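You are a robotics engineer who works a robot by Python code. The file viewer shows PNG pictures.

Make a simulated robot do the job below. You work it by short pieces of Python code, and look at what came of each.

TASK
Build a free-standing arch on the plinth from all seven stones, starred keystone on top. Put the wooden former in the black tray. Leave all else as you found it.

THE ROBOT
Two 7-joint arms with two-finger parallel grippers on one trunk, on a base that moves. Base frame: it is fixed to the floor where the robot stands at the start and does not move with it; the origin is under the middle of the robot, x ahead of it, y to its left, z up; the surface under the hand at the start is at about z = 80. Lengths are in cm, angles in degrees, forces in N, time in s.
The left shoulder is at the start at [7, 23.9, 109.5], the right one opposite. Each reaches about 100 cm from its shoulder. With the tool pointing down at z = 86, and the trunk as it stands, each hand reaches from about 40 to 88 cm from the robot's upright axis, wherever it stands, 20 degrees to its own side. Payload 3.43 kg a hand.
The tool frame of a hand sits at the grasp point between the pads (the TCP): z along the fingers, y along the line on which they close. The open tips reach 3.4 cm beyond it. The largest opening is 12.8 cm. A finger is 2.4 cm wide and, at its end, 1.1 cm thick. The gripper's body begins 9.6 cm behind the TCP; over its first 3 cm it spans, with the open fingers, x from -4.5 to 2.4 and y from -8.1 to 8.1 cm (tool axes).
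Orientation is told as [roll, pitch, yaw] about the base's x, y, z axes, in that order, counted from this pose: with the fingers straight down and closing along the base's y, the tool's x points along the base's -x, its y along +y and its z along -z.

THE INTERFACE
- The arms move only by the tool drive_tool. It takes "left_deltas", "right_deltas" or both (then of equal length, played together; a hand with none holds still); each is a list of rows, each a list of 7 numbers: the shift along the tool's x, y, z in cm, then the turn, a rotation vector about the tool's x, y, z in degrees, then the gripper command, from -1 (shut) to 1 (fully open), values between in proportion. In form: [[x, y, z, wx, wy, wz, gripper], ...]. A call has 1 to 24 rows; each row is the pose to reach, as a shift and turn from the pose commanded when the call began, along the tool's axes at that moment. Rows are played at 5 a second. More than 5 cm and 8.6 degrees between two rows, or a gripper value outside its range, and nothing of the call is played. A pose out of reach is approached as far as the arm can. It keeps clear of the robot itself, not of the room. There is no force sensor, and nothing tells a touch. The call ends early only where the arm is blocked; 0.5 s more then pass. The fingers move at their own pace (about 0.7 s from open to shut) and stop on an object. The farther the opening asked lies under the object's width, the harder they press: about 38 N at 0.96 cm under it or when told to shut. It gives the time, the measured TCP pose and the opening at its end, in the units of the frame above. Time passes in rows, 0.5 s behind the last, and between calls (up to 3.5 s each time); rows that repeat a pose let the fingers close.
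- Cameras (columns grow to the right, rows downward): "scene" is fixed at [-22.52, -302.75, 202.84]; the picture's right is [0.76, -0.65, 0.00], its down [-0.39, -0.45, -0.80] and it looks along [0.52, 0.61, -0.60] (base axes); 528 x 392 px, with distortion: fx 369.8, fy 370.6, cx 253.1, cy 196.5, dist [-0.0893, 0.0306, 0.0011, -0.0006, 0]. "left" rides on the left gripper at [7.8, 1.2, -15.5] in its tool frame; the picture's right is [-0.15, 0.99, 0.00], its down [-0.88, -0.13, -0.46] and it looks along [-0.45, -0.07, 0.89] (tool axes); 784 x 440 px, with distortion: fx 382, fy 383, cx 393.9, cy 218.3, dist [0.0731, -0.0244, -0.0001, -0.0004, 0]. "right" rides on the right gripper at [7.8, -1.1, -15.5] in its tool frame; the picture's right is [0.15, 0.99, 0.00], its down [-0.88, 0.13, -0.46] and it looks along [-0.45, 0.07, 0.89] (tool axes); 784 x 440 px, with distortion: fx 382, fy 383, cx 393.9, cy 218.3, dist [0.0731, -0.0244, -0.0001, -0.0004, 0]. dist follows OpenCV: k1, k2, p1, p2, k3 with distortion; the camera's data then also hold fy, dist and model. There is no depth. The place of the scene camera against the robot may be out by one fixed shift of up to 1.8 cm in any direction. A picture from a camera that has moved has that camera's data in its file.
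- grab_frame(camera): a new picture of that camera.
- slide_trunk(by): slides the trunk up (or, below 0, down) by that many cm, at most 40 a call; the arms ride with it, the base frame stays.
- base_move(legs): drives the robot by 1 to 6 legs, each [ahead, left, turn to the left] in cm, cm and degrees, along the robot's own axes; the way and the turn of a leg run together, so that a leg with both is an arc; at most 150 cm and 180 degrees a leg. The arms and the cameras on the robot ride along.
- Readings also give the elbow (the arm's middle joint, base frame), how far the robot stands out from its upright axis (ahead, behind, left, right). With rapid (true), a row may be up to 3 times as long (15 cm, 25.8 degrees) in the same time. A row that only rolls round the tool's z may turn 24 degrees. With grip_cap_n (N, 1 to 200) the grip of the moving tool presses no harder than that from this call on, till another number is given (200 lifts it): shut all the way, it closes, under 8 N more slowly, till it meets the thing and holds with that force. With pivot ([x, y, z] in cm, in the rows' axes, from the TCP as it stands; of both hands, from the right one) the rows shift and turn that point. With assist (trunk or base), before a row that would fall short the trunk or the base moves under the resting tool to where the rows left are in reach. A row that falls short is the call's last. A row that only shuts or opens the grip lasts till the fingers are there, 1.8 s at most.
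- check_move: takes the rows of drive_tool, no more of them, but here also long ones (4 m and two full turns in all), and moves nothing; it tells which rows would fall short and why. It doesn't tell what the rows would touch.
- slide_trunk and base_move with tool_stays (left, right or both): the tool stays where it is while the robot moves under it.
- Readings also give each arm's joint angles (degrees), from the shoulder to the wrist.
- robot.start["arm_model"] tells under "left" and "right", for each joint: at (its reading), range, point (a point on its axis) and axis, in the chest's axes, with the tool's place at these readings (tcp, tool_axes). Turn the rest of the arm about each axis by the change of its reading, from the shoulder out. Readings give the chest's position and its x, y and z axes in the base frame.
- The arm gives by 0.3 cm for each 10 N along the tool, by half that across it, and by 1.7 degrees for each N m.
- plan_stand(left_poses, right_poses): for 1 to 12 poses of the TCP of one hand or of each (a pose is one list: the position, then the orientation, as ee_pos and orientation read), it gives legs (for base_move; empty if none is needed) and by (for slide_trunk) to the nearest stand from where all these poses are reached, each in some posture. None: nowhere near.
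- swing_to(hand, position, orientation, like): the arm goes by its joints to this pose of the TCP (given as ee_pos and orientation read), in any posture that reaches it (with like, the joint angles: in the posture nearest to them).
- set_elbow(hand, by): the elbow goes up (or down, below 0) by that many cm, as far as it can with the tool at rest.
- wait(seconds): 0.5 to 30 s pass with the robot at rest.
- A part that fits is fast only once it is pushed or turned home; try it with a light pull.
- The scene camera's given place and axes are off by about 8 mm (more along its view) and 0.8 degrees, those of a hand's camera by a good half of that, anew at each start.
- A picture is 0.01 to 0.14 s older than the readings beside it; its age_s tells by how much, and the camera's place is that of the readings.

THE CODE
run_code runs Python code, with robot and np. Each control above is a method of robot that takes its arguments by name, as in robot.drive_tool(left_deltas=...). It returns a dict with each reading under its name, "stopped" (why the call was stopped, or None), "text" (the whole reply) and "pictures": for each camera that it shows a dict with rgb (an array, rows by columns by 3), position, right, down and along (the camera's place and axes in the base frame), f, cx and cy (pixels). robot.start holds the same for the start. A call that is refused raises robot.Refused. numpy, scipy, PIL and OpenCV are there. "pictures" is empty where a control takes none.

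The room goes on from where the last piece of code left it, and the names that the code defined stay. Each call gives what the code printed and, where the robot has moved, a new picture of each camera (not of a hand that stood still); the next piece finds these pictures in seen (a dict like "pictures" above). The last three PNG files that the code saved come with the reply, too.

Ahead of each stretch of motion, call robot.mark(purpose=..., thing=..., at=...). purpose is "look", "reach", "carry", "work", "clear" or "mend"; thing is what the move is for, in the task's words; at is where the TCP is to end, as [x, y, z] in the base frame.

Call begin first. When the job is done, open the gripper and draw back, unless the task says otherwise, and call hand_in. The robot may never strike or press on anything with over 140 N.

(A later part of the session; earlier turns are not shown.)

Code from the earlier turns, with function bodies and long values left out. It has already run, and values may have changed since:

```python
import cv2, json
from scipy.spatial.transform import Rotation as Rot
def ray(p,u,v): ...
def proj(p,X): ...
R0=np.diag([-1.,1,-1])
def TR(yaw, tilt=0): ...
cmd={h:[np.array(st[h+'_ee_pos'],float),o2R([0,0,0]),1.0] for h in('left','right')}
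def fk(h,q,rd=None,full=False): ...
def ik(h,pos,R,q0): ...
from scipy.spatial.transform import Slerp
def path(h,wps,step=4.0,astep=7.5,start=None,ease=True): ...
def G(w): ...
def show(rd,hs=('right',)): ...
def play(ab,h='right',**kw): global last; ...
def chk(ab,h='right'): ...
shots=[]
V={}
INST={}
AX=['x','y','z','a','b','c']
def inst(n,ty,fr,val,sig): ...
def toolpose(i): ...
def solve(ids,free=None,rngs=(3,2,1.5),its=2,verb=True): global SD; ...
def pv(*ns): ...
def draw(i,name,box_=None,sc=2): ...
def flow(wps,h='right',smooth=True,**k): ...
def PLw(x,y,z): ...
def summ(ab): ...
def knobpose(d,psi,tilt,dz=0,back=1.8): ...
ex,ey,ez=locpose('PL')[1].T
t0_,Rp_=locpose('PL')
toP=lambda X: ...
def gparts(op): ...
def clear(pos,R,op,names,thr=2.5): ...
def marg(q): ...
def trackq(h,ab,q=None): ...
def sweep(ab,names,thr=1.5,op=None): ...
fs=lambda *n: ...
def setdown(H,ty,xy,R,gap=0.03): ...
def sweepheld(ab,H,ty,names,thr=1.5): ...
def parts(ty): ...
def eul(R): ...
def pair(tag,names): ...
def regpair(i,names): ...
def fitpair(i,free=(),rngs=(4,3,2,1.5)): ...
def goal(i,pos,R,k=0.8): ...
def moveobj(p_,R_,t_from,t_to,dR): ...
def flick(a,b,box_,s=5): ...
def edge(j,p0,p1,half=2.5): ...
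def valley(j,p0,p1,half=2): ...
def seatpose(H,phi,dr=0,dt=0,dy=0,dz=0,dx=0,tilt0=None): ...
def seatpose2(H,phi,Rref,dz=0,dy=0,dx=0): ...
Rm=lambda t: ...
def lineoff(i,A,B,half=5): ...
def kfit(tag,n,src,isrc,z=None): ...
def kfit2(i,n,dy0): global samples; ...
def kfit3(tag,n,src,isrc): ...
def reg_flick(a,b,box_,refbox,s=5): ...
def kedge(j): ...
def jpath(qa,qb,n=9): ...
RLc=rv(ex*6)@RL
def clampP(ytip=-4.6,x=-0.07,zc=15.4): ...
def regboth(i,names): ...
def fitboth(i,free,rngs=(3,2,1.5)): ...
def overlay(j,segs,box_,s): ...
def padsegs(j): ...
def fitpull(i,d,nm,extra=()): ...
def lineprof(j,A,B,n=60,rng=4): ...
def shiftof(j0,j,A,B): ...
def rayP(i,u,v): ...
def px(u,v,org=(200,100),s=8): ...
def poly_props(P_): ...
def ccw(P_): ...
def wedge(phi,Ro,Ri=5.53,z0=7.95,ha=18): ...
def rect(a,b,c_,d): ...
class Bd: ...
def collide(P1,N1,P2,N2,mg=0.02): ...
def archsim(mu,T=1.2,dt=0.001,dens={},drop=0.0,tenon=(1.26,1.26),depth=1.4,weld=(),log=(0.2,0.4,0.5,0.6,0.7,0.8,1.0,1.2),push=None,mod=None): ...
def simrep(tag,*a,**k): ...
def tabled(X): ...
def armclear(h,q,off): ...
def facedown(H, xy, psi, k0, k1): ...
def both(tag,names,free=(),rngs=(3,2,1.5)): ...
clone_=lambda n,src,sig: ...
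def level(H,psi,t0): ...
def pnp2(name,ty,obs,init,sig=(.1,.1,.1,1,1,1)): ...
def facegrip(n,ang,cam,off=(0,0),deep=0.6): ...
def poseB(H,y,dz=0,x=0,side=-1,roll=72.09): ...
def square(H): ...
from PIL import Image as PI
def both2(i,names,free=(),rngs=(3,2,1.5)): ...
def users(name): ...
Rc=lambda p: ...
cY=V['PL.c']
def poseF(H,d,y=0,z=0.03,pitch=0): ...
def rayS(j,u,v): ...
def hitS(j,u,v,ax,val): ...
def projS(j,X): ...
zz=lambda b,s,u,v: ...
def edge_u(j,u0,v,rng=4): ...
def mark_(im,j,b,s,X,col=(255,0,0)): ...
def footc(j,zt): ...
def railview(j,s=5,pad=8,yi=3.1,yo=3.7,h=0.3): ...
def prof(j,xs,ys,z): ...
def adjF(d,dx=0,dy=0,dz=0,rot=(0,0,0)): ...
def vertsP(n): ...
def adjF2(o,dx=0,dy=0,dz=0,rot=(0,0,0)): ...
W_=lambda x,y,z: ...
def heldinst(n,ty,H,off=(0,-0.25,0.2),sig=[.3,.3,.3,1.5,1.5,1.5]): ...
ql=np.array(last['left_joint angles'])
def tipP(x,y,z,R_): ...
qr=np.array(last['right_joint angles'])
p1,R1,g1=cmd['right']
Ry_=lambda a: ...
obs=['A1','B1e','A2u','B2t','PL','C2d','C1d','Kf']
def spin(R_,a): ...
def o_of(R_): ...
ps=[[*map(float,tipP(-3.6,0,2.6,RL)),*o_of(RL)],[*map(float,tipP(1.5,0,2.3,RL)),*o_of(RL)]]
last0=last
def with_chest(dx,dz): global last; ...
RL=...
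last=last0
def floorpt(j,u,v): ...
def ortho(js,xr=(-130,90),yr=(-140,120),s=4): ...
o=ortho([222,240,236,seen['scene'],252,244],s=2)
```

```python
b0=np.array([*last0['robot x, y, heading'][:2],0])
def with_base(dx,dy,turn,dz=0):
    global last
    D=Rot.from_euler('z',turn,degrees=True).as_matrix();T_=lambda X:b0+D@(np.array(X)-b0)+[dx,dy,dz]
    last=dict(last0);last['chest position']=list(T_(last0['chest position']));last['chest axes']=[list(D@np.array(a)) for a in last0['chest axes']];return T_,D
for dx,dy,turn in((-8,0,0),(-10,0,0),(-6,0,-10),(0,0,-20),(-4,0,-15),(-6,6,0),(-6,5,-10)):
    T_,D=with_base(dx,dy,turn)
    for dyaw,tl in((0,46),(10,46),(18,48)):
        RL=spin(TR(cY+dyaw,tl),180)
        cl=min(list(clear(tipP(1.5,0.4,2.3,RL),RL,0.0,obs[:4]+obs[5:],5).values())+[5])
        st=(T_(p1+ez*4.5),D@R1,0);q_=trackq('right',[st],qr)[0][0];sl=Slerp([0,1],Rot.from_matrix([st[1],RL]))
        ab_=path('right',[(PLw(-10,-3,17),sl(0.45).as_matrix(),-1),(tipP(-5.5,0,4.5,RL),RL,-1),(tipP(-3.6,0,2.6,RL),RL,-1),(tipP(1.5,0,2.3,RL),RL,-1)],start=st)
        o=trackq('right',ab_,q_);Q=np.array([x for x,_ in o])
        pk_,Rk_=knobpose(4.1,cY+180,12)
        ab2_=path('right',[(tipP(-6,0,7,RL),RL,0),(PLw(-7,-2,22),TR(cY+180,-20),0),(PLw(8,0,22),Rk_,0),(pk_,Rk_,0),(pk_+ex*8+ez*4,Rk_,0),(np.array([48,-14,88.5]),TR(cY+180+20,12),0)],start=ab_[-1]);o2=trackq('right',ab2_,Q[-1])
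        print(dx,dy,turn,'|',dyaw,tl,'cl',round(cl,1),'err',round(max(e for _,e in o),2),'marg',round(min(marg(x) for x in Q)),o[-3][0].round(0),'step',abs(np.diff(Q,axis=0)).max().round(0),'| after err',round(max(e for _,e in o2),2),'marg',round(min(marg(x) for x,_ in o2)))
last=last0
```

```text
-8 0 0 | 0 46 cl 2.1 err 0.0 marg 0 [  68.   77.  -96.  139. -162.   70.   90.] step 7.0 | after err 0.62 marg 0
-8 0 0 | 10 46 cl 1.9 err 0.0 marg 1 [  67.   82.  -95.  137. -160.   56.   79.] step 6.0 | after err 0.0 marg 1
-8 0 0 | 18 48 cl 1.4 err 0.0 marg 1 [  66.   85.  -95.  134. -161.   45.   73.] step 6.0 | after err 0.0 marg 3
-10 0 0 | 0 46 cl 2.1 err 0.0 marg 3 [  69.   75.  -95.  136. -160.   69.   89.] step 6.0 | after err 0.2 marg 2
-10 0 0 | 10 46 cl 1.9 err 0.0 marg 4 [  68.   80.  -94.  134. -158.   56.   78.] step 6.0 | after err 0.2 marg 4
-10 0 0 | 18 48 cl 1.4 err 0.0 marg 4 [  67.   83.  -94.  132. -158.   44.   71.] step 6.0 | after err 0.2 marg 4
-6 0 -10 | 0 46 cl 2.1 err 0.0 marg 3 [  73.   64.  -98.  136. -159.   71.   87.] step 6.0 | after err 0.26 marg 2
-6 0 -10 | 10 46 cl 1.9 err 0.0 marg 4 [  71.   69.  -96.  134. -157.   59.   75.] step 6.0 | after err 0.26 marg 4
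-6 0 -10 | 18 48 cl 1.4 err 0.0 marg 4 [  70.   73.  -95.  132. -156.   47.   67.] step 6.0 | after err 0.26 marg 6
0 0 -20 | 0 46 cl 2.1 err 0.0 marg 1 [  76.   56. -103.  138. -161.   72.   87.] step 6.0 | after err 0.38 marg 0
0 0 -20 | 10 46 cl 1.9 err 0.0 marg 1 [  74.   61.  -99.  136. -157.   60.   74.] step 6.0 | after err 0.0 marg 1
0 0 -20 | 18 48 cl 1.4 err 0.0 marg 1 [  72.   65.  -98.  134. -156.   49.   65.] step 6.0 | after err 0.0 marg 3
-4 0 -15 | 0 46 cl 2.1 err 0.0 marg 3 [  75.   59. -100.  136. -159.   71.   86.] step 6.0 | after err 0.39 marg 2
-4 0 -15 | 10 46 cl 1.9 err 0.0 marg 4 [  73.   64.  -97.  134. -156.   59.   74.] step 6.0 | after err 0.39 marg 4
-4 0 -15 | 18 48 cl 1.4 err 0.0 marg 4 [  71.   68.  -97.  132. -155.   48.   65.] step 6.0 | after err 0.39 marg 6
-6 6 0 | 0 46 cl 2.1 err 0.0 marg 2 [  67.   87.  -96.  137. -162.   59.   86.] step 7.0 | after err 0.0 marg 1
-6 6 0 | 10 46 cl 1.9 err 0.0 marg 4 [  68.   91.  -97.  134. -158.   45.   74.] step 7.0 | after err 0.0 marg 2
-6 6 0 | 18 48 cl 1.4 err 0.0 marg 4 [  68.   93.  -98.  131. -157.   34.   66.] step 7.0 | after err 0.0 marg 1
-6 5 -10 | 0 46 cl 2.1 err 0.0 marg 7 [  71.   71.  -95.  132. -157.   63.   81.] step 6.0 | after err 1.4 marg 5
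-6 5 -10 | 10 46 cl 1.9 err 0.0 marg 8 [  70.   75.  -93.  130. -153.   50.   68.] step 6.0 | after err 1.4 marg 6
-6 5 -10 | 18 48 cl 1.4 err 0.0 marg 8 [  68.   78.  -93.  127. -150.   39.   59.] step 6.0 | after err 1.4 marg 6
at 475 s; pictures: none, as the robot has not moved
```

```python
T_,D=with_base(-9.5,0,0);print('left after step',ik('left',cmd['left'][0],cmd['left'][1],ql));last=last0
p1,R1,g1=cmd['right']
robot.mark(purpose='clear',thing='starred keystone',at=[float(v) for v in p1+ez*4.6])
play(flow([(p1+ez*1.5,R1,G(6.0),1.5),(p1+ez*4.6,R1,G(6.0),1.6)]))
before=last
robot.mark(purpose='reach',thing='wooden former, from behind',at=[float(v) for v in p1+ez*4.6+np.array([-9.5,0,0])])
last=robot.base_move(legs=[[-9.5,0,0]],tool_stays='left')
print(last['text'])
```

```text
left after step (array([  95.41,   -2.47,  -84.68,  104.45, -107.65,   75.47, -125.18]), np.float64(0.00031548061201298655))
right pos [ 41.6  -56.4  105.14] ori [-0.3, 0.5, 80.5] open 5.96 | err [-0.14 -0.22  0.07] [ 0.23 -0.14  0.43] q [91.5, 68.0, -73.4, 116.1, -82.2, 106.1, 148.6] elb [17.47, -78.0, 119.39]
t 476.1 stopped None chest [-7.72, -15.93, 118.0] [-8.06, -15.4, -0.2]
time: 478.7
left_ee_pos: [32.13, -39.91, 104.41]
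left_orientation: [0.0, -30.0, -54.7]
left_opening: 12.76
left_joint angles: [96.1, -2.9, -84.9, 104.5, -107.5, 75.4, -124.4]
left_elbow: [31.9, 2.7, 122.74]
right_ee_pos: [32.54, -56.31, 105.15]
right_orientation: [-0.2, 0.5, 80.6]
right_opening: 5.96
right_joint angles: [91.5, 68.0, -73.4, 116.0, -82.2, 106.2, 148.6]
right_elbow: [8.29, -78.1, 119.55]
trunk travel left (down, up): [-66.1, 27.9]
robot x, y, heading: [-17.06, -15.48, 0.0]
stands out: [57.1, 29.9, 30.0, 70.6]
chest position: [-16.97, -15.88, 117.77]
chest axes: [[1.0, 0.0006, -0.0043], [-0.0005, 1.0, 0.0023], [0.0043, -0.0023, 1.0]]
at 479 s; pictures: scene, right, left
```

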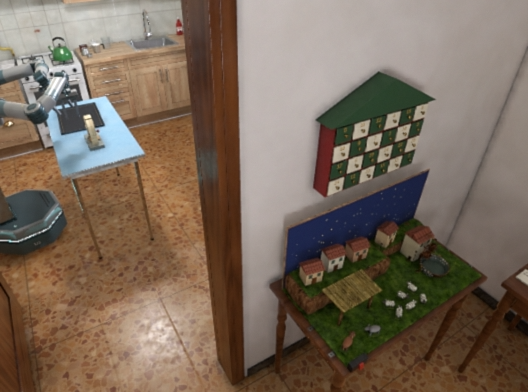

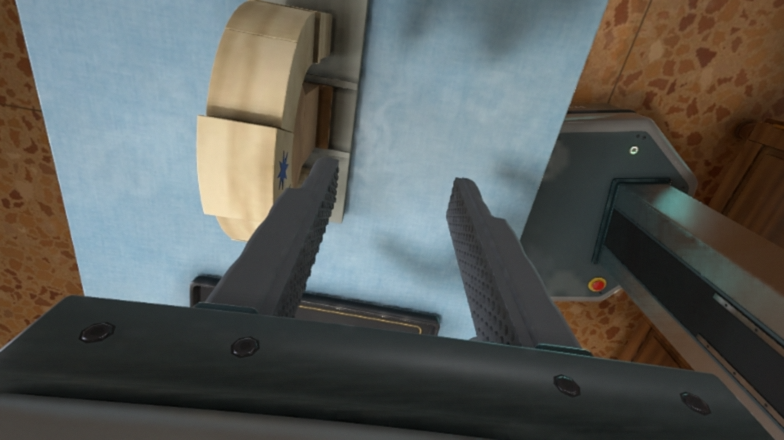

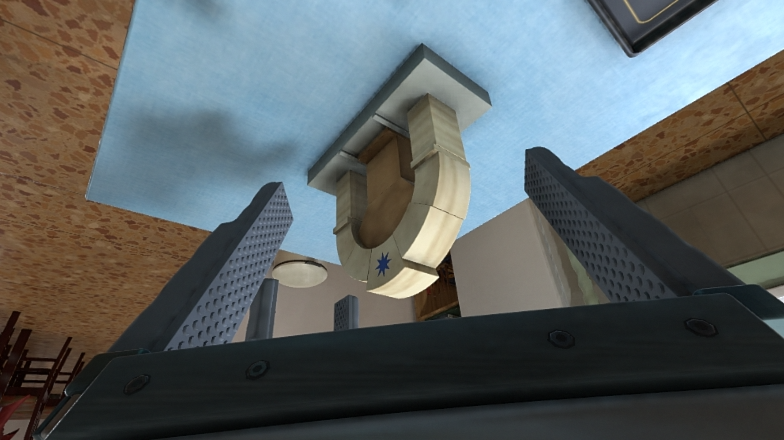

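```python
bA=np.array([*before['robot x, y, heading'][:2],0]);bB=np.array([*last['robot x, y, heading'][:2],0]);D=Rot.from_euler('z',0.15,degrees=True).as_matrix()
cmd['right']=[bB+D@(cmd['right'][0]-bA),D@cmd['right'][1],cmd['right'][2]]
show(last,('right','left'))
for n,s_ in(('Kg','Kf'),('C1e','C1d'),('C2e','C2d'),('B1f','B1e'),('B2u','B2t')): clone_(n,s_,[.15,.15,.15,1,1,1])
clone_('Fp','Fo',[.1,.1,.02,.1,.1,1])
names=['PL','A1','A2u','B1f','B2u','Fp','Kg','C1e','C2e']
for k in AX: V['s%d.%s'%(both.prev,k)]+=0
i=both('after step',names,free=('Kg','C1e','C2e','B1f','B2u','Fp'),rngs=(4,3,2,1.5))
draw(i,'/tmp/a.png',(180,0,400,260),4);draw(i+1,'/tmp/b.png',(320,120,490,310),5)
```

```text
right pos [ 32.54 -56.31 105.15] ori [-0.2, 0.5, 80.6] open 5.96 | err [-0.31 -0.18  0.08] [ 0.24 -0.04  0.38] q [91.5, 68.0, -73.4, 116.0, -82.2, 106.2, 148.6] elb [8.29, -78.1, 119.55]
left pos [ 32.13 -39.91 104.41] ori [0.0, -30.0, -54.7] open 12.76 | err [ 0.49 -0.35  0.04] [-0.   0.   0.3] q [96.1, -2.9, -84.9, 104.5, -107.5, 75.4, -124.4] elb [31.9, 2.7, 122.74]
t 478.7 stopped None chest [-16.97, -15.88, 117.77] [-17.06, -15.48, 0.0]
shot 260 after step
shot 261 after step
median res 0.186 48 params

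s260 [-0.09 -0.09  0.17  0.21 -0.35  0.03] sd [0.03 0.04 0.04 0.11 0.09 0.06] 
s261 [-0.26 -0.12  0.13  0.17 -0.18  0.4 ] sd [0.04 0.03 0.04 0.08 0.08 0.06] 
Kg [-0.17  0.07 15.22 -0.02 -0.17  0.14] sd [0.02 0.03 0.03 0.23 0.23 0.19] 
C1e [ -0.19   4.15  13.82 -35.18  -0.17   0.25] sd [0.07 0.07 0.06 0.65 0.46 0.5 ] 
C2e [ -0.13  -4.11  13.8  -36.48  -0.07 180.65] sd [0.02 0.02 0.04 0.34 0.27 0.22] 
B1f [ -0.05   6.87  10.25 -72.17   0.2    0.1 ] sd [0.07 0.06 0.07 0.48 0.47 0.4 ] 
B2u [ -0.09  -6.73  10.28 -71.29   0.06 180.57] sd [0.02 0.02 0.05 0.23 0.27 0.3 ] 
Fp [0.14 0.11 0.07 0.1  0.15 1.42] sd [0.02 0.02 0.02 0.1  0.1  0.29] 
true tool [-9.16 -1.34 22.9 ] true-cmd [-0.27 -0.25  0.2 ] rot [ 0.39 -0.33  0.46]
at 479 s; pictures: a.png, b.png
```

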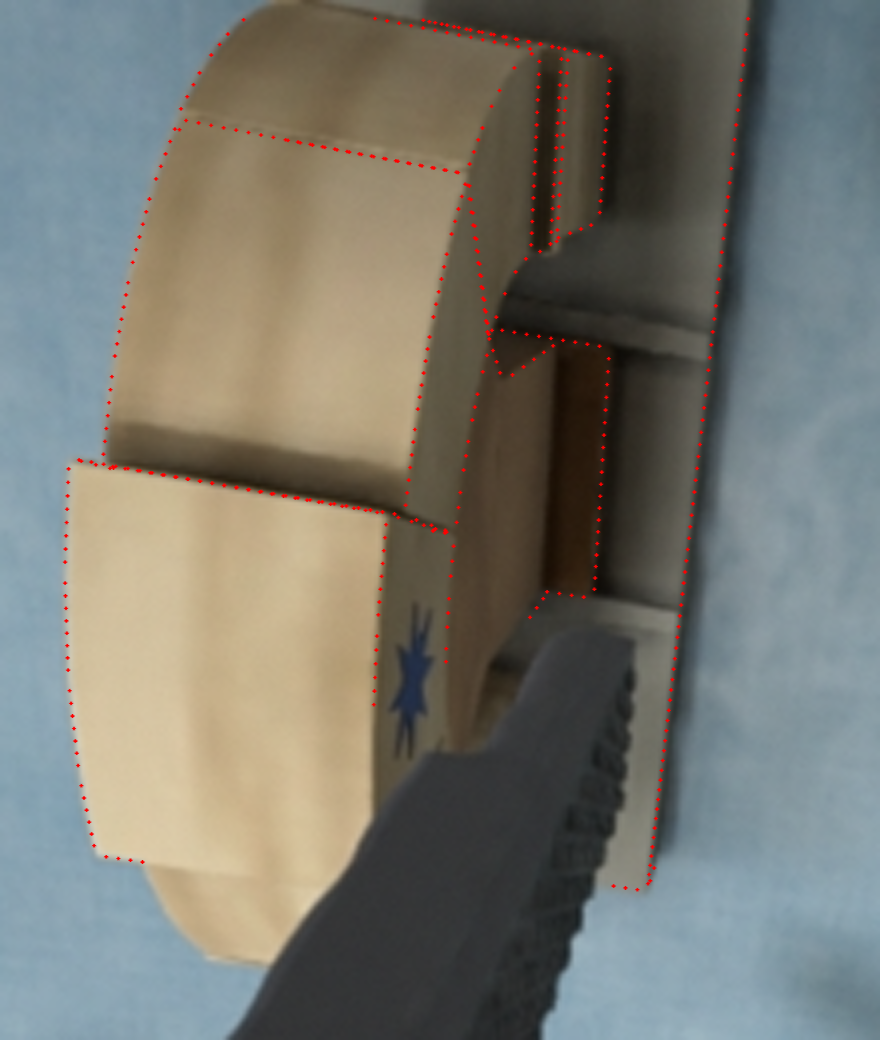

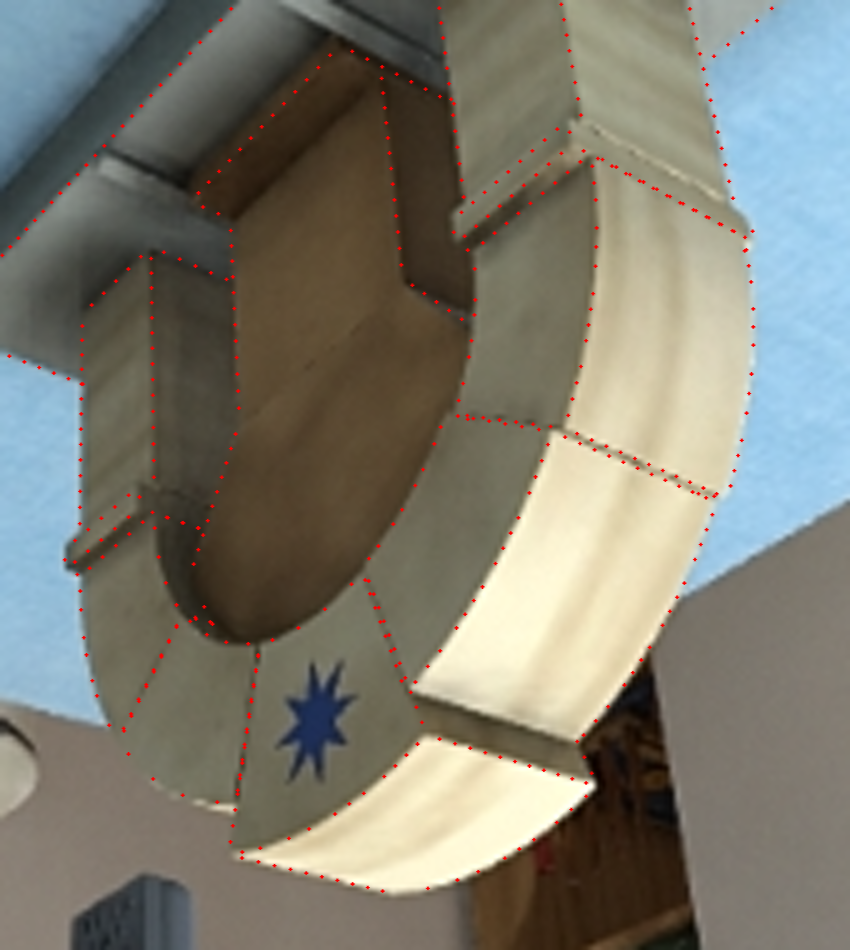

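```python
RP=spin(TR(cY+10,46),180);p1,R1,g1=cmd['right'];sl=Slerp([0,1],Rot.from_matrix([R1,RP]));offP=Rp_@np.array([-0.25,-0.25,0.2])
ab=flow([(PLw(-11,-3,16),sl(0.45).as_matrix(),-0.8),(tipP(-6.8,0,4.8,RP)-offP,RP,-1),(tipP(-3.8,0.9,2.2,RP)-offP,RP,-1,1.6)])
obs=['A1','B1f','A2u','B2u','PL','C2e','C1e','Kg']
sweep(ab,obs+['Fp'],4);summ(ab);chk(ab+path('right',[(tipP(1.6,0.9,1.7,RP)-offP,RP,-1)],start=ab[-1]))
print(clear(tipP(1.5,0.9,1.7,RP),RP,0,obs,4))
L=np.vstack(list(gparts(12.8).values()))@cmd['left'][1].T+cmd['left'][0]
from scipy.spatial import cKDTree
kd=cKDTree(L);print('to left hand',min(kd.query(np.vstack(list(gparts(max(0,(g+1)*6.4)).values()))@R_.T+p_)[0].min() for p_,R_,g in ab))
```

```text
clearances {'fing/C2e': (2.5, 0), 'fing/C1e': (3.1, 1), 'fing/Kg': (2.46, 0), 'fing/A2u': (3.85, 13), 'fing/A1': (3.04, 19), 'fing/PL': (1.14, 19), 'fing/Fp': (0.9, 19), 'fing/table': (3.49, 19), 'fing/B1f': (3.83, 19)}
n 20 end q [  67.   79.  -94.  135. -160.   58.   80.] maxerr 0.0 elbow end [  0. -81. 113.] lowest [  0. -81. 113.]
every row is in reach
{'fing/table': 3.19, 'fing/A1': 3.24, 'fing/B1f': 2.91, 'fing/A2u': 3.02, 'fing/B2u': 2.36, 'fing/PL': 0.84, 'fing/C2e': 2.24, 'fing/C1e': 2.71, 'fing/Kg': 2.88, 'body/A2u': 3.34, 'body/B2u': 2.5, 'body/C2e': 2.49, 'body/C1e': 3.52, 'body/Kg': 3.12, 'cam/C2e': 2.89, 'cam/C1e': 3.25, 'cam/Kg': 2.6}
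to left hand 0.26566597802448416
at 479 s; pictures: scene
```

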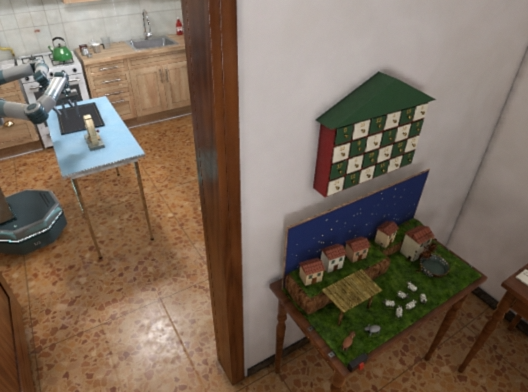

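```python
def toleft(ab): return np.round([kd.query(np.vstack(list(gparts(max(0,(g+1)*6.4)).values()))@R_.T+p_)[0].min() for p_,R_,g in ab],1)
print(toleft(ab))
ab=flow([(PLw(-10.5,-5.5,17),sl(0.35).as_matrix(),-0.7),(PLw(-10.5,-4.5,10.5),sl(0.75).as_matrix(),-1),(tipP(-6.3,-0.6,4.0,RP)-offP,RP,-1),(tipP(-3.8,0.9,2.2,RP)-offP,RP,-1,1.6)])
print(toleft(ab));sweep(ab,obs+['Fp'],3);summ(ab);chk(ab)
```

```text
[6.6 6.1 6.2 6.2 5.9 5.2 4.5 3.9 2.6 1.1 0.4 0.3 0.7 1.  1.2 2.3 3.  3.4 3.2 3.2]
[6.6 6.6 7.3 7.8 7.7 7.2 6.3 5.  3.7 2.8 2.6 3.3 3.2 2.9 2.7 3.3 3.7 3.6 3.3 3.2]
clearances {'fing/C2e': (2.5, 0), 'fing/Kg': (2.46, 0), 'fing/PL': (1.14, 19), 'fing/Fp': (0.9, 19)}
n 20 end q [  67.   79.  -94.  135. -160.   58.   80.] maxerr 0.0 elbow end [  0. -81. 113.] lowest [  0. -81. 113.]
every row is in reach
at 479 s; pictures: scene
```

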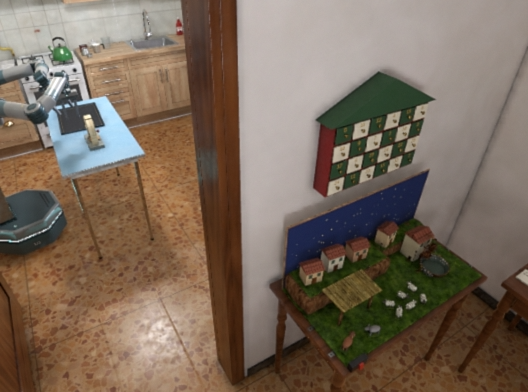

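```python
ab=flow([(PLw(-10.5,-6,17),sl(0.35).as_matrix(),-0.7),(PLw(-10.5,-5,10.5),sl(0.75).as_matrix(),-1),(tipP(-6.5,-0.8,4.2,RP)-offP,RP,-1),(tipP(-4.2,0.8,2.5,RP)-offP,RP,-1,1.6)])
robot.mark(purpose='reach',thing='wooden former, from behind',at=[float(v) for v in ab[-1][0]])
play(ab,grip_cap_n=15)
i=both('pre push',names,free=(),rngs=(4,3,2,1.5))
tp,tR=toolpose(i);print('tip',toP(tp+tR[:,2]*3.4))
draw(i,'/tmp/a.png',(100,0,700,380),2);draw(i+1,'/tmp/b.png',(220,60,490,310),4)
```

```text
right pos [ 35.26 -55.02  87.09] ori [-0.2, 45.9, -180.0] open 0.02 | err [-0.39 -0.14  0.06] [0.14 0.1  0.27] q [64.6, 80.1, -91.8, 136.7, -160.2, 57.9, 79.5] elb [-0.84, -81.47, 113.74]
t 483.1 stopped None chest [-17.0, -15.93, 118.24] [-17.06, -15.48, 0.0]
shot 262 pre push
shot 263 pre push
median res 0.242 12 params

s262 [ 0.09  0.02 -0.01  0.21 -0.14  0.01] sd [0.   0.   0.   0.03 0.03 0.02] 
s263 [-0.17  0.02  0.07  0.2  -0.22  0.46] sd [0.03 0.03 0.02 0.06 0.06 0.06] 
true tool [-6.69  0.4   4.68] true-cmd [-0.33 -0.23  0.02] rot [ 0.24 -0.01  0.46]
tip [-4.29  0.85  2.32]
at 483 s; pictures: scene, right, a.png, b.png
```

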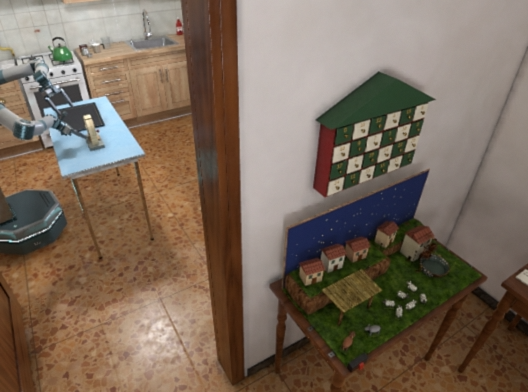

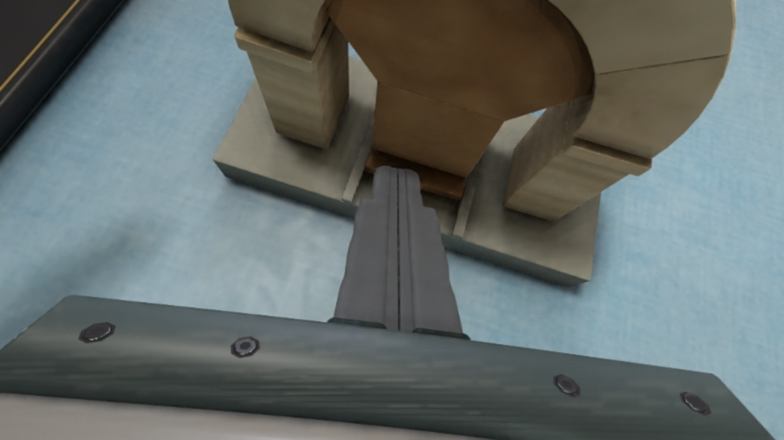

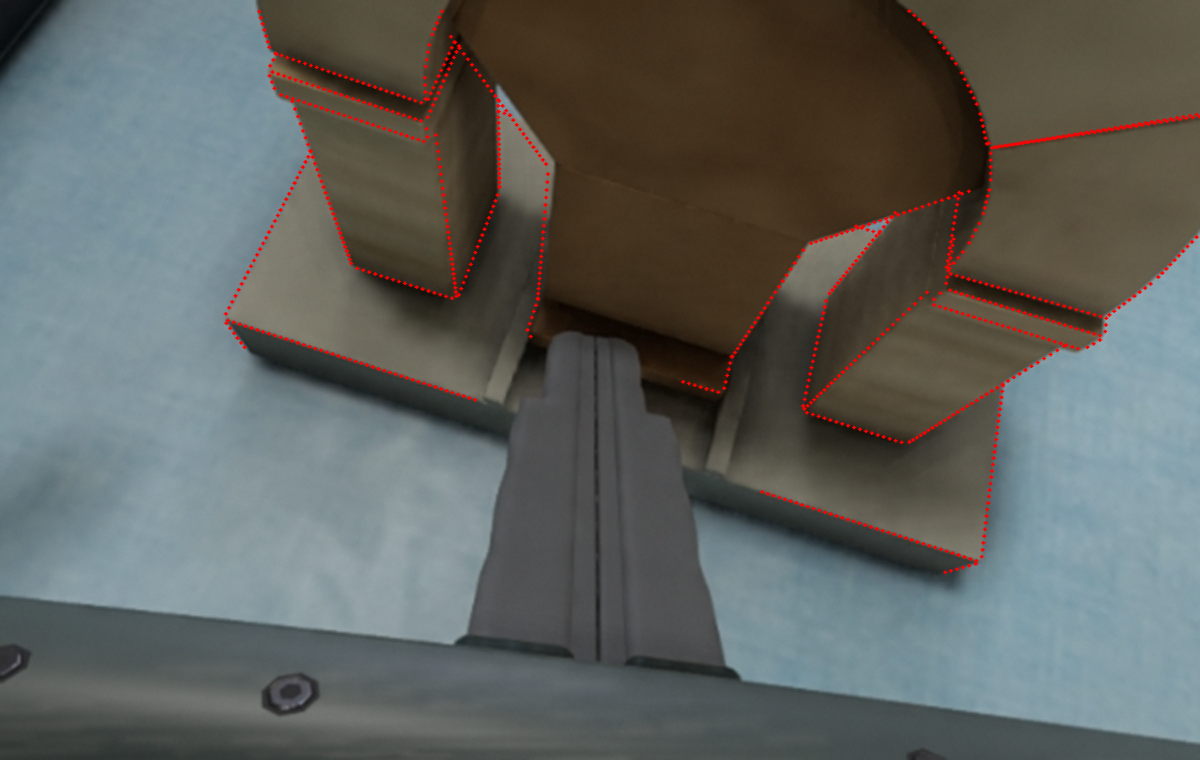

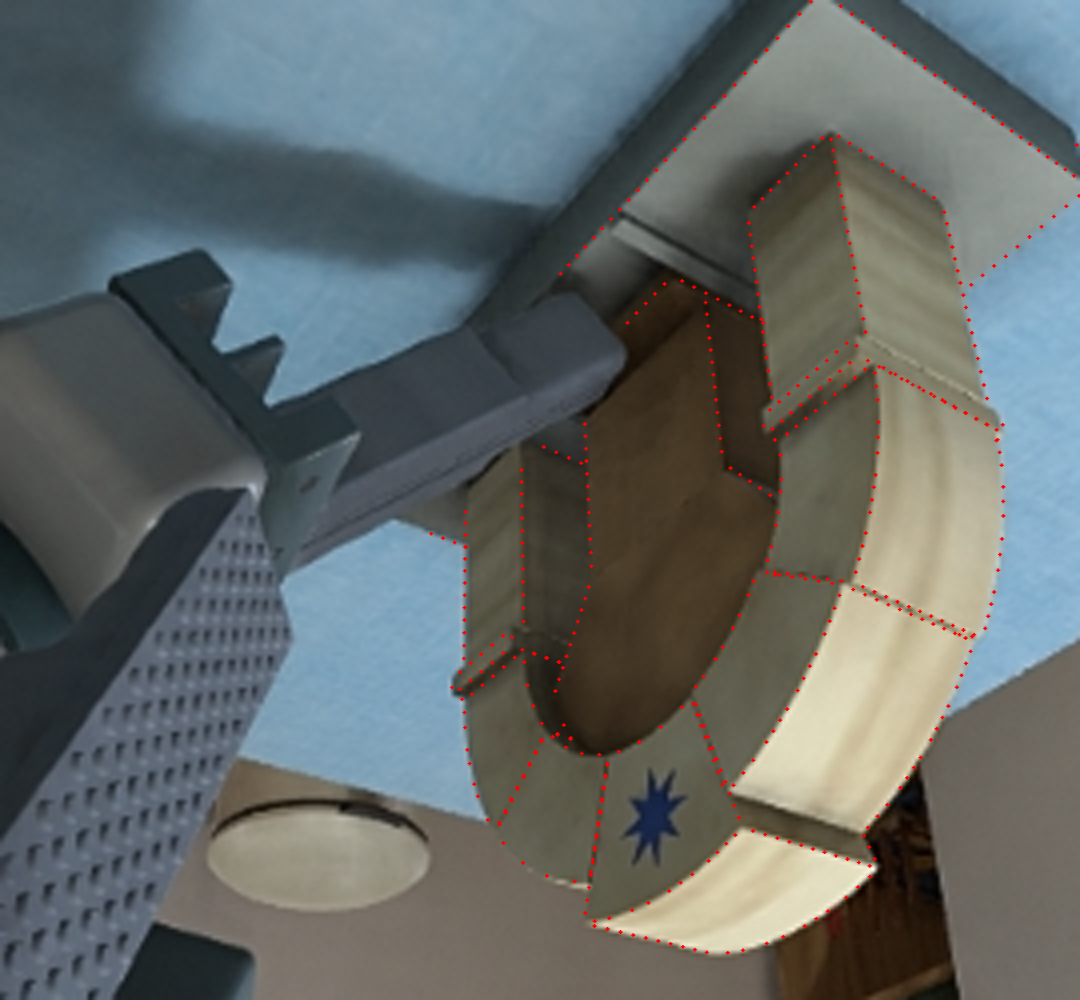

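```python
p1,R1,_=cmd['right']
robot.mark(purpose='work',thing='slide the wooden former out of the arch',at=[float(v) for v in p1+ex*5.8-ez*0.6])
play(path('right',[(p1+ex*1.55-ez*0.22,R1,-1,0.55),(p1+ex*2.4-ez*0.32+ey*0.02,R1,-1,0.22)]))
inst('Fq','former','plinth',[0.65,0.03,0.05,0.1,0.1,0.6],[.4,.1,.03,.2,.5,1])
names=['PL','A1','A2u','B1f','B2u','Fq','Kg','C1e','C2e']
i=both('push 1',names,free=('Fq',),rngs=(5,3,2,1.5))
tp,tR=toolpose(i);print('tip',toP(tp+tR[:,2]*3.4))
PI.fromarray(flick(263,i+1,(320,110,490,310),4)).save('/tmp/b.png');draw(i,'/tmp/a.png',(180,0,780,300),2)
```

```text
right pos [ 37.44 -55.35  87.09] ori [-0.3, 46.0, -180.0] open 0.02 | err [-0.57 -0.06  0.38] [ 0.21 -0.    0.34] q [65.2, 78.4, -90.8, 133.1, -157.9, 56.4, 77.5] elb [0.51, -81.12, 113.04]
t 484.8 stopped None chest [-17.08, -15.84, 118.19] [-17.06, -15.48, 0.0]
shot 264 push 1
shot 265 push 1
median res 0.442 18 params

s264 [ 0.05 -0.06 -0.01  0.19 -0.17  0.13] sd [0.   0.   0.   0.02 0.03 0.02] 
s265 [-0.29 -0.03 -0.03  0.33 -0.64  0.39] sd [0.04 0.03 0.03 0.08 0.08 0.07] 
Fq [ 0.82 -0.    0.03  0.13 -0.51  0.49] sd [0.03 0.02 0.02 0.13 0.23 0.21] 
true tool [-4.42  0.41  4.6 ] true-cmd [-0.46 -0.24  0.26] rot [ 0.42 -0.14  0.59]
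tip [-2.01  0.87  2.25]
at 485 s; pictures: scene, right, b.png, a.png
```

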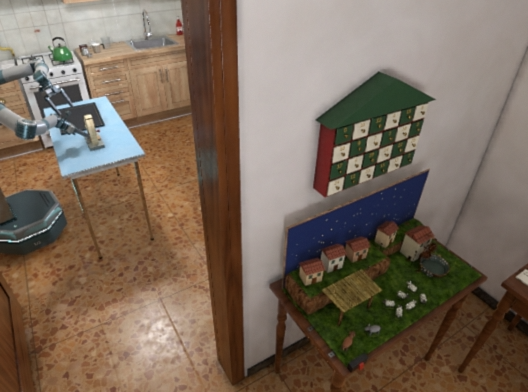

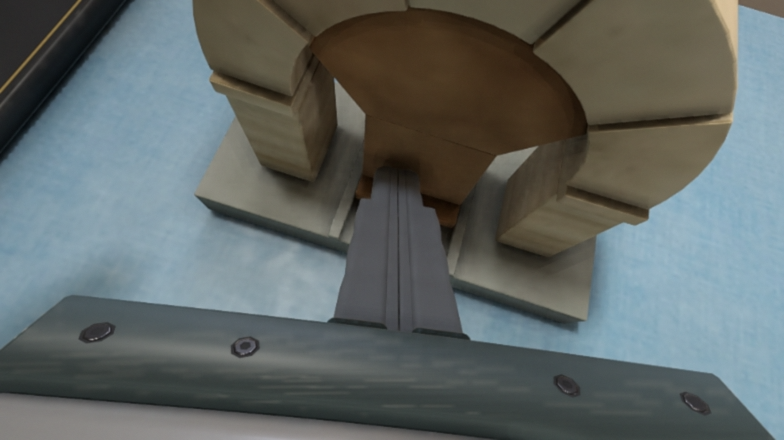

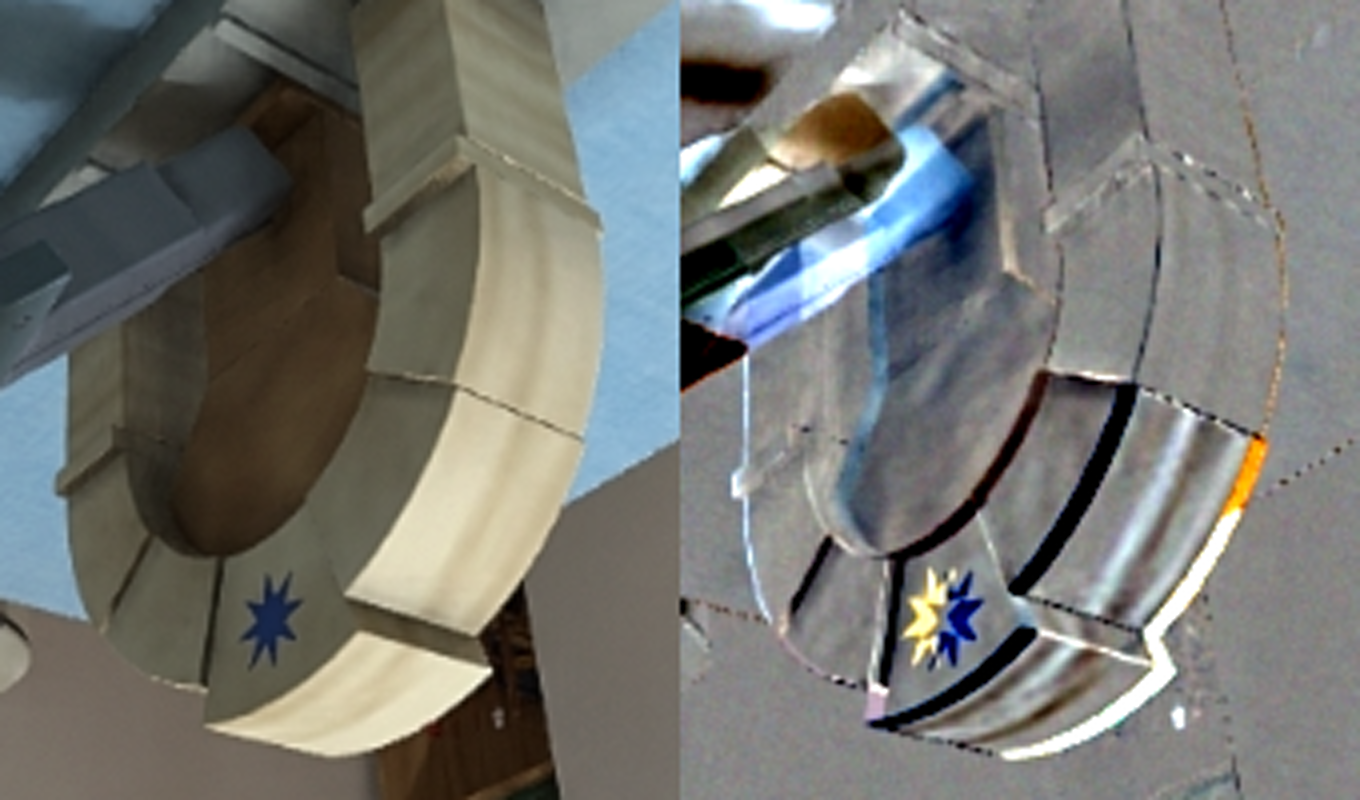

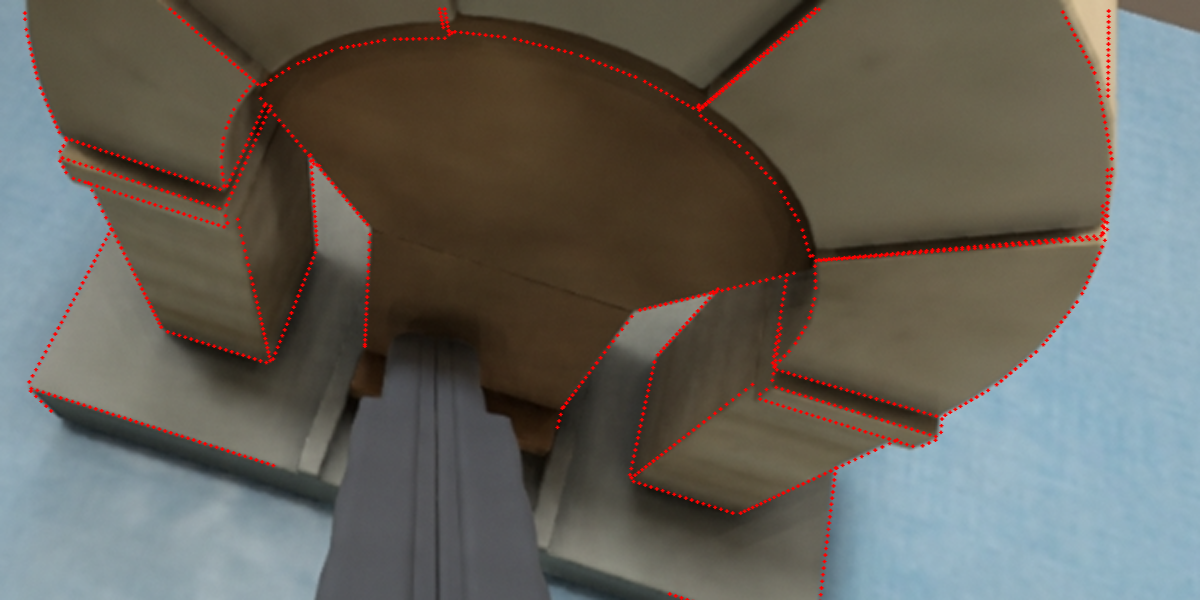

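```python
ims=[shots[j]['p']['rgb'] for j in(158,159,160,161,162,163)]
PI.fromarray(np.vstack([np.hstack(ims[k:k+2]) for k in(0,2,4)])).save('/tmp/a.png')
print([(j,shots[j].get('tag'),shots[j]['p'].get('age_s')) for j in range(156,166)])
# keystone step against C1 in the left camera, to look for creep
for j in(257,259,261,263):
    o=[]
    for (y,z) in((2.58+.05,16.29),(3.0+.05,17.23+.05)):
        A,B=projS(j,[(-1.5,y,z),(1.5,y,z)]);ds,a=lineprof(j,A,B,rng=4);g_=np.gradient(a);k=np.argmax(abs(g_)*(abs(ds)<3));w=abs(g_[k-8:k+9]);o.append((A[1]+B[1])/2+(ds[k-8:k+9]*w).sum()/w.sum()-((A[0]+B[0])/2-422)*(B[1]-A[1])/(B[0]-A[0]))
    print(j,np.round(o,2),round(o[1]-o[0],2))
print(RLc@np.eye(3),(RLc.T@Rp_).round(2))
```

```text
[(156, 'd3.5', 0.048), (157, 'd3.5', 0.028), (158, 'd4.7', 0.034), (159, 'd4.7', 0.048), (160, 'left open', 0.039), (161, 'left open', 0.032), (162, 'after', 0.048), (163, 'after', 0.028), (164, 'heap', 0.041), (165, 'heap', 0.021)]
257 [262.21 270.7 ] 8.49
259 [262.14 269.71] 7.57
261 [263.96 271.51] 7.55
263 [263.72 271.32] 7.6
[[-0.02 -0.98 -0.17]
 [-0.1   0.18 -0.98]
 [ 0.99  0.   -0.1 ]] [[ 0.   -0.1   0.99]
 [-1.    0.    0.  ]
 [-0.   -0.99 -0.1 ]]
at 485 s; pictures: a.png
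```

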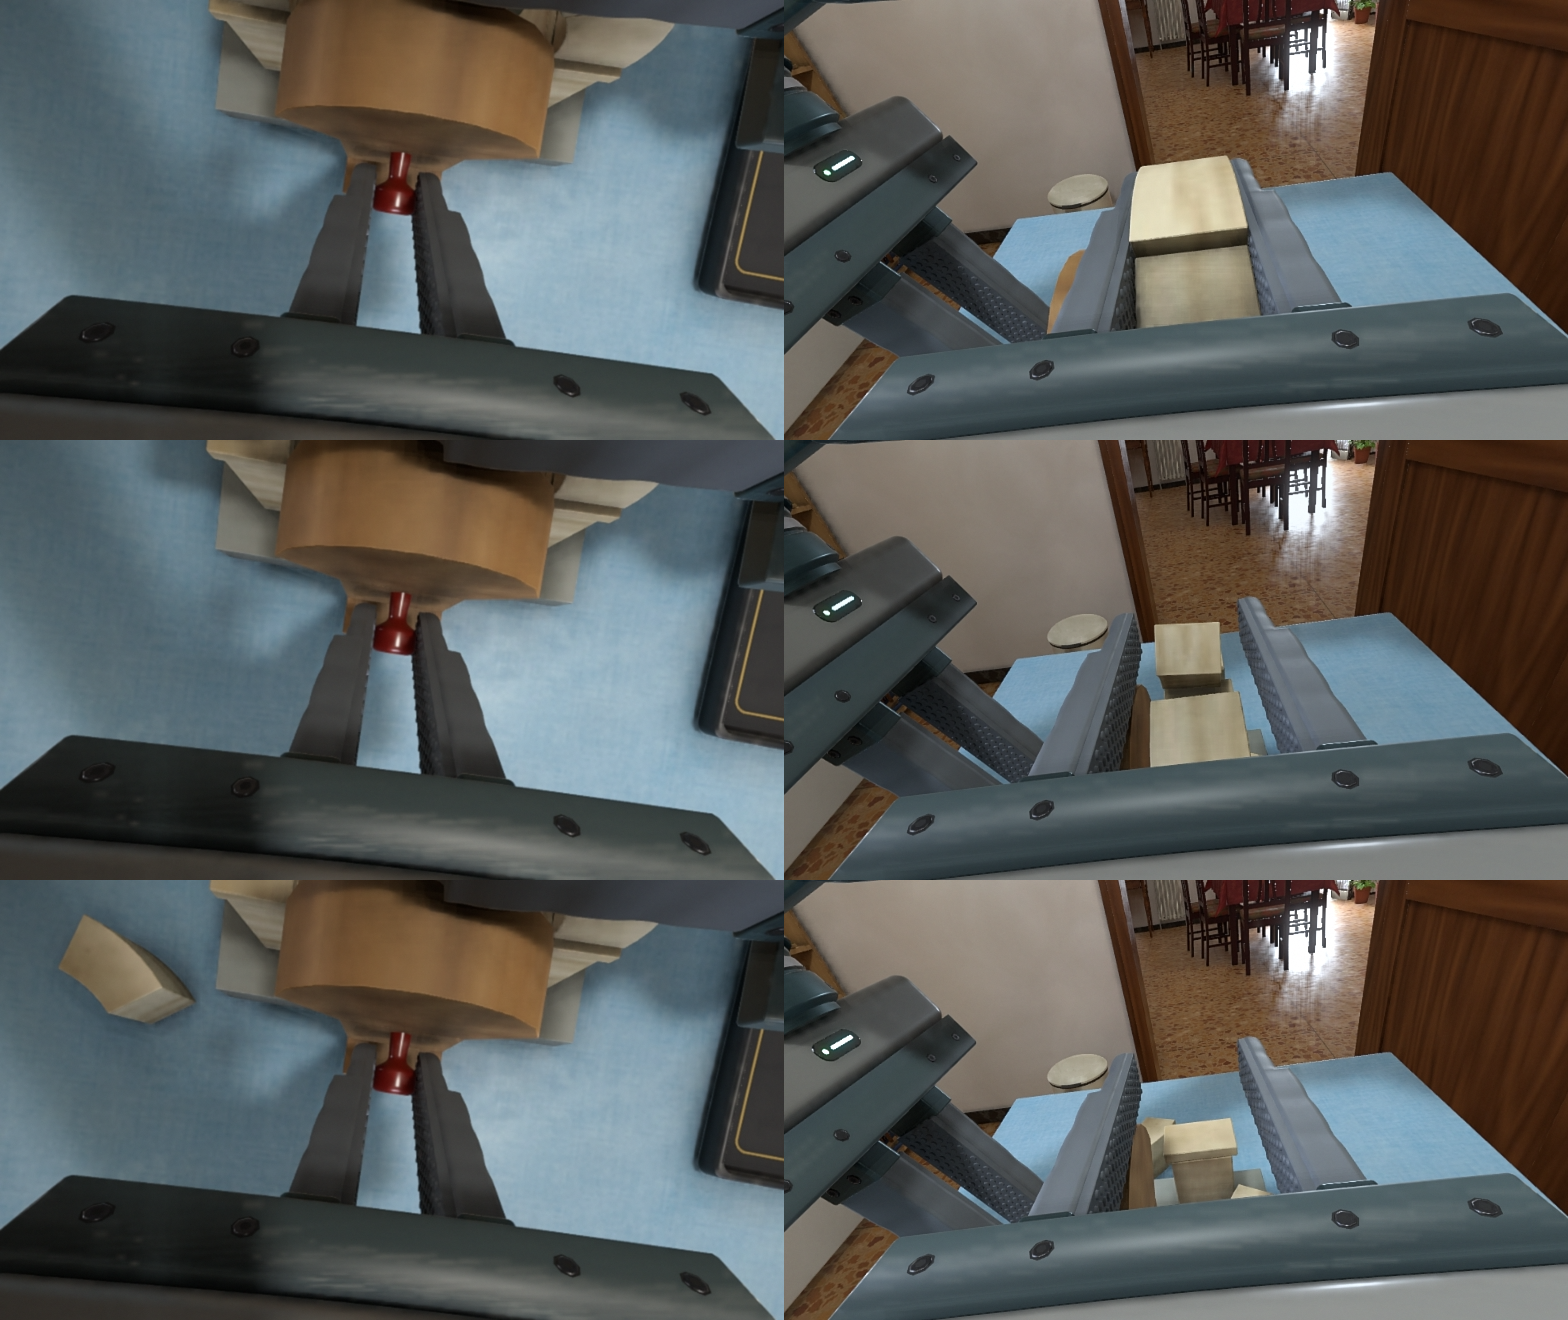

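```python
for n,s_,dx_ in(('Kh','Kg',.55),('C1f','C1e',.55),('C2f','C2e',.2)):
    clone_(n,s_,[.2,.1,.1,1,1.5,2]);V[n+'.x']+=dx_;inst(n,INST[n]['ty'],'plinth',[V[n+'.'+k] for k in AX],[.2,.1,.1,1,1.5,2])
for j in(264,265): shots[j]['inst']=[n for n in shots[j]['inst'] if n not in('Kg','C1e','C2e')]+['Kh','C1f','C2f']
solve([264,265],free=fs('s264','s265','Fq','Kh','C1f','C2f'),rngs=(4,3,2,1.5));pv('Fq','Kh','C1f','C2f','s265')
ql=np.array(last['left_joint angles']);qr=np.array(last['right_joint angles'])
pC,RC=clampP();print(toP(pC))
abl=path('left',[(PLw(-4,14,21),RC,0),(pC+ez*4+ey*2,RC,0),(pC,RC,0)])
o=trackq('left',abl,ql);print('left err',round(max(e for _,e in o),2),o[-1][0].round(0),fk('left',o[-1][0],full=True)[2][3].round(0));chk(abl,'left')
gl=gparts(4.2);
for dyaw,tl in((10,46),(10,52),(15,55),(20,58),(20,62),(25,65)):
    RL=spin(TR(cY+dyaw,tl),180);out={}
    for tipx in(1.3,):
        pr_=tipP(tipx,0.9,2.0,RL)
        for a,A in gparts(0).items():
            for b_,B in gl.items():
                out[a+'/'+b_]=round(cKDTree(B@RC.T+pC).query(A@RL.T+pr_)[0].min(),1)
    o=trackq('right',path('right',[(tipP(-2,0.9,2.2,RL),RL,0),(pr_,RL,0)]),qr)
    print(dyaw,tl,{k:v for k,v in out.items() if v<4},'arch',min(clear(pr_,RL,0,['A1','B1f','A2u','B2u','C2e','C1e','Kg'],9).values()),'err',round(max(e for _,e in o),2),o[0][0].round(0),o[-1][0].round(0))
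```

```text
median res 0.225 36 params

Fq [ 0.81  0.    0.03  0.09 -0.33  0.44] sd [0.03 0.01 0.02 0.12 0.23 0.18] 
Kh [ 0.25  0.1  15.19 -0.23  0.09  0.67] sd [0.02 0.01 0.02 0.25 0.35 0.32] 
C1f [  0.19   4.16  13.79 -35.54  -0.07   0.21] sd [0.02 0.01 0.02 0.47 0.42 0.52] 
C2f [  0.12  -4.25  13.78 -35.73   0.62 178.8 ] sd [0.02 0.02 0.02 0.14 0.35 0.29] 
s265 [-0.16  0.01  0.02  0.21 -0.27  0.38] sd [0.04 0.03 0.03 0.08 0.07 0.07] 
[-0.07 -1.22 15.27]
left err 0.0 [ 60. -19. -60.  46. -61.  46. -77.] [ 25.  -8. 100.]
every row is in reach
10 46 {'fing/fing': np.float64(3.5), 'body/fing': np.float64(2.4), 'body/body': np.float64(1.2), 'cam/fing': np.float64(3.4)} arch 2.2 err 0.0 [  65.   78.  -91.  132. -158.   56.   78.] [  67.   75.  -90.  127. -155.   54.   75.]
10 52 {'body/fing': np.float64(3.8), 'body/body': np.float64(1.6)} arch 2.68 err 0.01 [  16.   73.  -39.  133. -164.   58.   68.] [  20.   70.  -39.  128. -160.   57.   63.]
15 55 {'body/body': np.float64(3.0)} arch 2.35 err 0.01 [  42.   79.  -68.  132. -164.   53.   75.] [   8.   69.  -27.  127. -160.   50.   55.]
20 58 {} arch 2.03 err 0.01 [  53.   79.  -81.  131. -164.   51.   77.] [   2.   69.  -21.  125. -159.   40.   50.]
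20 62 {} arch 2.02 err 0.01 [  32.   78.  -58.  132. -164.   52.   72.] [  -6.   63.  -12.  124. -160.   38.   44.]
25 65 {} arch 1.57 err 0.01 [  43.   79.  -69.  131. -164.   50.   74.] [  -8.   66.  -12.  121. -160.   28.   43.]
at 485 s; pictures: scene
```

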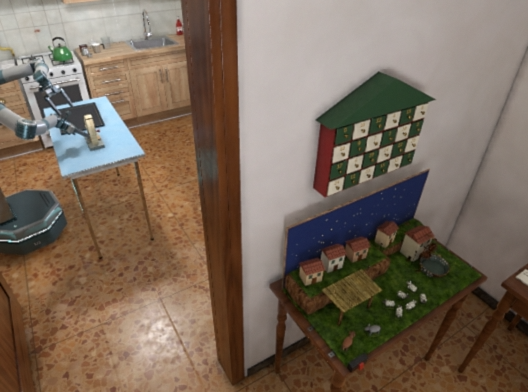

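```python
pl,Rl,gl_=cmd['left'];sl=Slerp([0,1],Rot.from_matrix([Rl,RC]));print('turn',np.degrees(np.linalg.norm(Rot.from_matrix(Rl.T@RC).as_rotvec())))
pC,RC=clampP(-4.6,0.1,15.4);offL=np.array([0.3,-0.35,0.0])
pre=pC-RC[:,2]*1.6+ez*0.5-offL
abl=flow([(PLw(-8,17,23),sl(0.4).as_matrix(),G(8)),(PLw(-1,13,21),sl(0.9).as_matrix(),G(7.2)),(pre-RC[:,2]*6+ez*2,RC,G(7),3),(pre,RC,G(6.6),2)],h='left')
obs2=['A1','B1f','A2u','B2u','C2f','C1f','Kh','Fq']
sweep(abl,obs2,2.5)
Rr=np.vstack(list(gparts(0).values()))@cmd['right'][1].T+cmd['right'][0];kdr=cKDTree(Rr)
print(np.round([kdr.query(np.vstack(list(gparts((g+1)*6.4).values()))@R_.T+p_)[0].min() for p_,R_,g in abl],1))
o=trackq('left',abl,ql);print(len(abl),'err',round(max(e for _,e in o),2),o[-1][0].round(0),np.array([fk('left',x,full=True)[2][3] for x,_ in o]).min(0).round(0));chk(abl,'left')
for dyaw,tl,yt in((10,46,0.9),(14,47,0.9),(14,47,0.4),(17,47,0.9),(17,49,0.9)):
    RL=spin(TR(cY+dyaw,tl),180);out={};pr_=tipP(1.45,yt,2.0,RL)
    for a,A in gparts(0).items():
        for b_,B in gparts(4.2).items(): out[a+'/'+b_]=float(round(cKDTree(B@RC.T+pC).query(A@RL.T+pr_)[0].min(),1))
    print(dyaw,tl,yt,{k:v for k,v in out.items() if v<4},clear(pr_,RL,0,['A1','B1f','A2u','B2u','C2e','C1e','Kg'],2.2))
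```

```text
turn 155.87611259456807
clearances {'fing/C1f': (0.76, 27), 'fing/Kh': (0.67, 27), 'fing/B1f': (1.43, 28), 'fing/Fq': (1.2, 28), 'fing/C2f': (0.79, 27)}
[3.2 3.6 4.3 5.  5.6 6.  6.2 6.5 6.9 7.3 7.2 7.  6.9 7.  7.3 7.7 8.1 7.8 7.6 7.4 6.6 4.9 3.5 3.5 3.8 3.8 4.1 3.9 3.6]
29 err 0.0 [ 60. -15. -62.  51. -59.  45. -75.] [25. -6. 99.]
every row is in reach
10 46 0.9 {'fing/fing': 3.5, 'body/fing': 2.4, 'body/body': 1.2, 'cam/fing': 3.4} {}
14 47 0.9 {'fing/fing': 3.5, 'body/fing': 2.4, 'body/body': 1.9, 'cam/fing': 3.8} {'fing/B2u': 2.01, 'fing/C2e': 2.04, 'body/B2u': 2.07, 'body/C2e': 2.06}
14 47 0.4 {'fing/fing': 3.5, 'body/fing': 2.5, 'body/body': 2.4, 'cam/fing': 3.8} {'fing/B2u': 1.71, 'fing/C2e': 1.92, 'body/B2u': 2.07, 'body/C2e': 2.06}
17 47 0.9 {'fing/fing': 3.3, 'body/fing': 2.2, 'body/body': 2.4, 'cam/fing': 3.7} {'fing/B2u': 1.74, 'fing/C2e': 1.87, 'body/B2u': 1.55, 'body/C2e': 1.67}
17 49 0.9 {'fing/fing': 3.7, 'body/fing': 2.7, 'body/body': 2.6, 'cam/fing': 3.9} {'fing/B2u': 1.87, 'fing/C2e': 2.0, 'body/B2u': 1.9, 'body/C2e': 1.96}
at 485 s; pictures: scene
```

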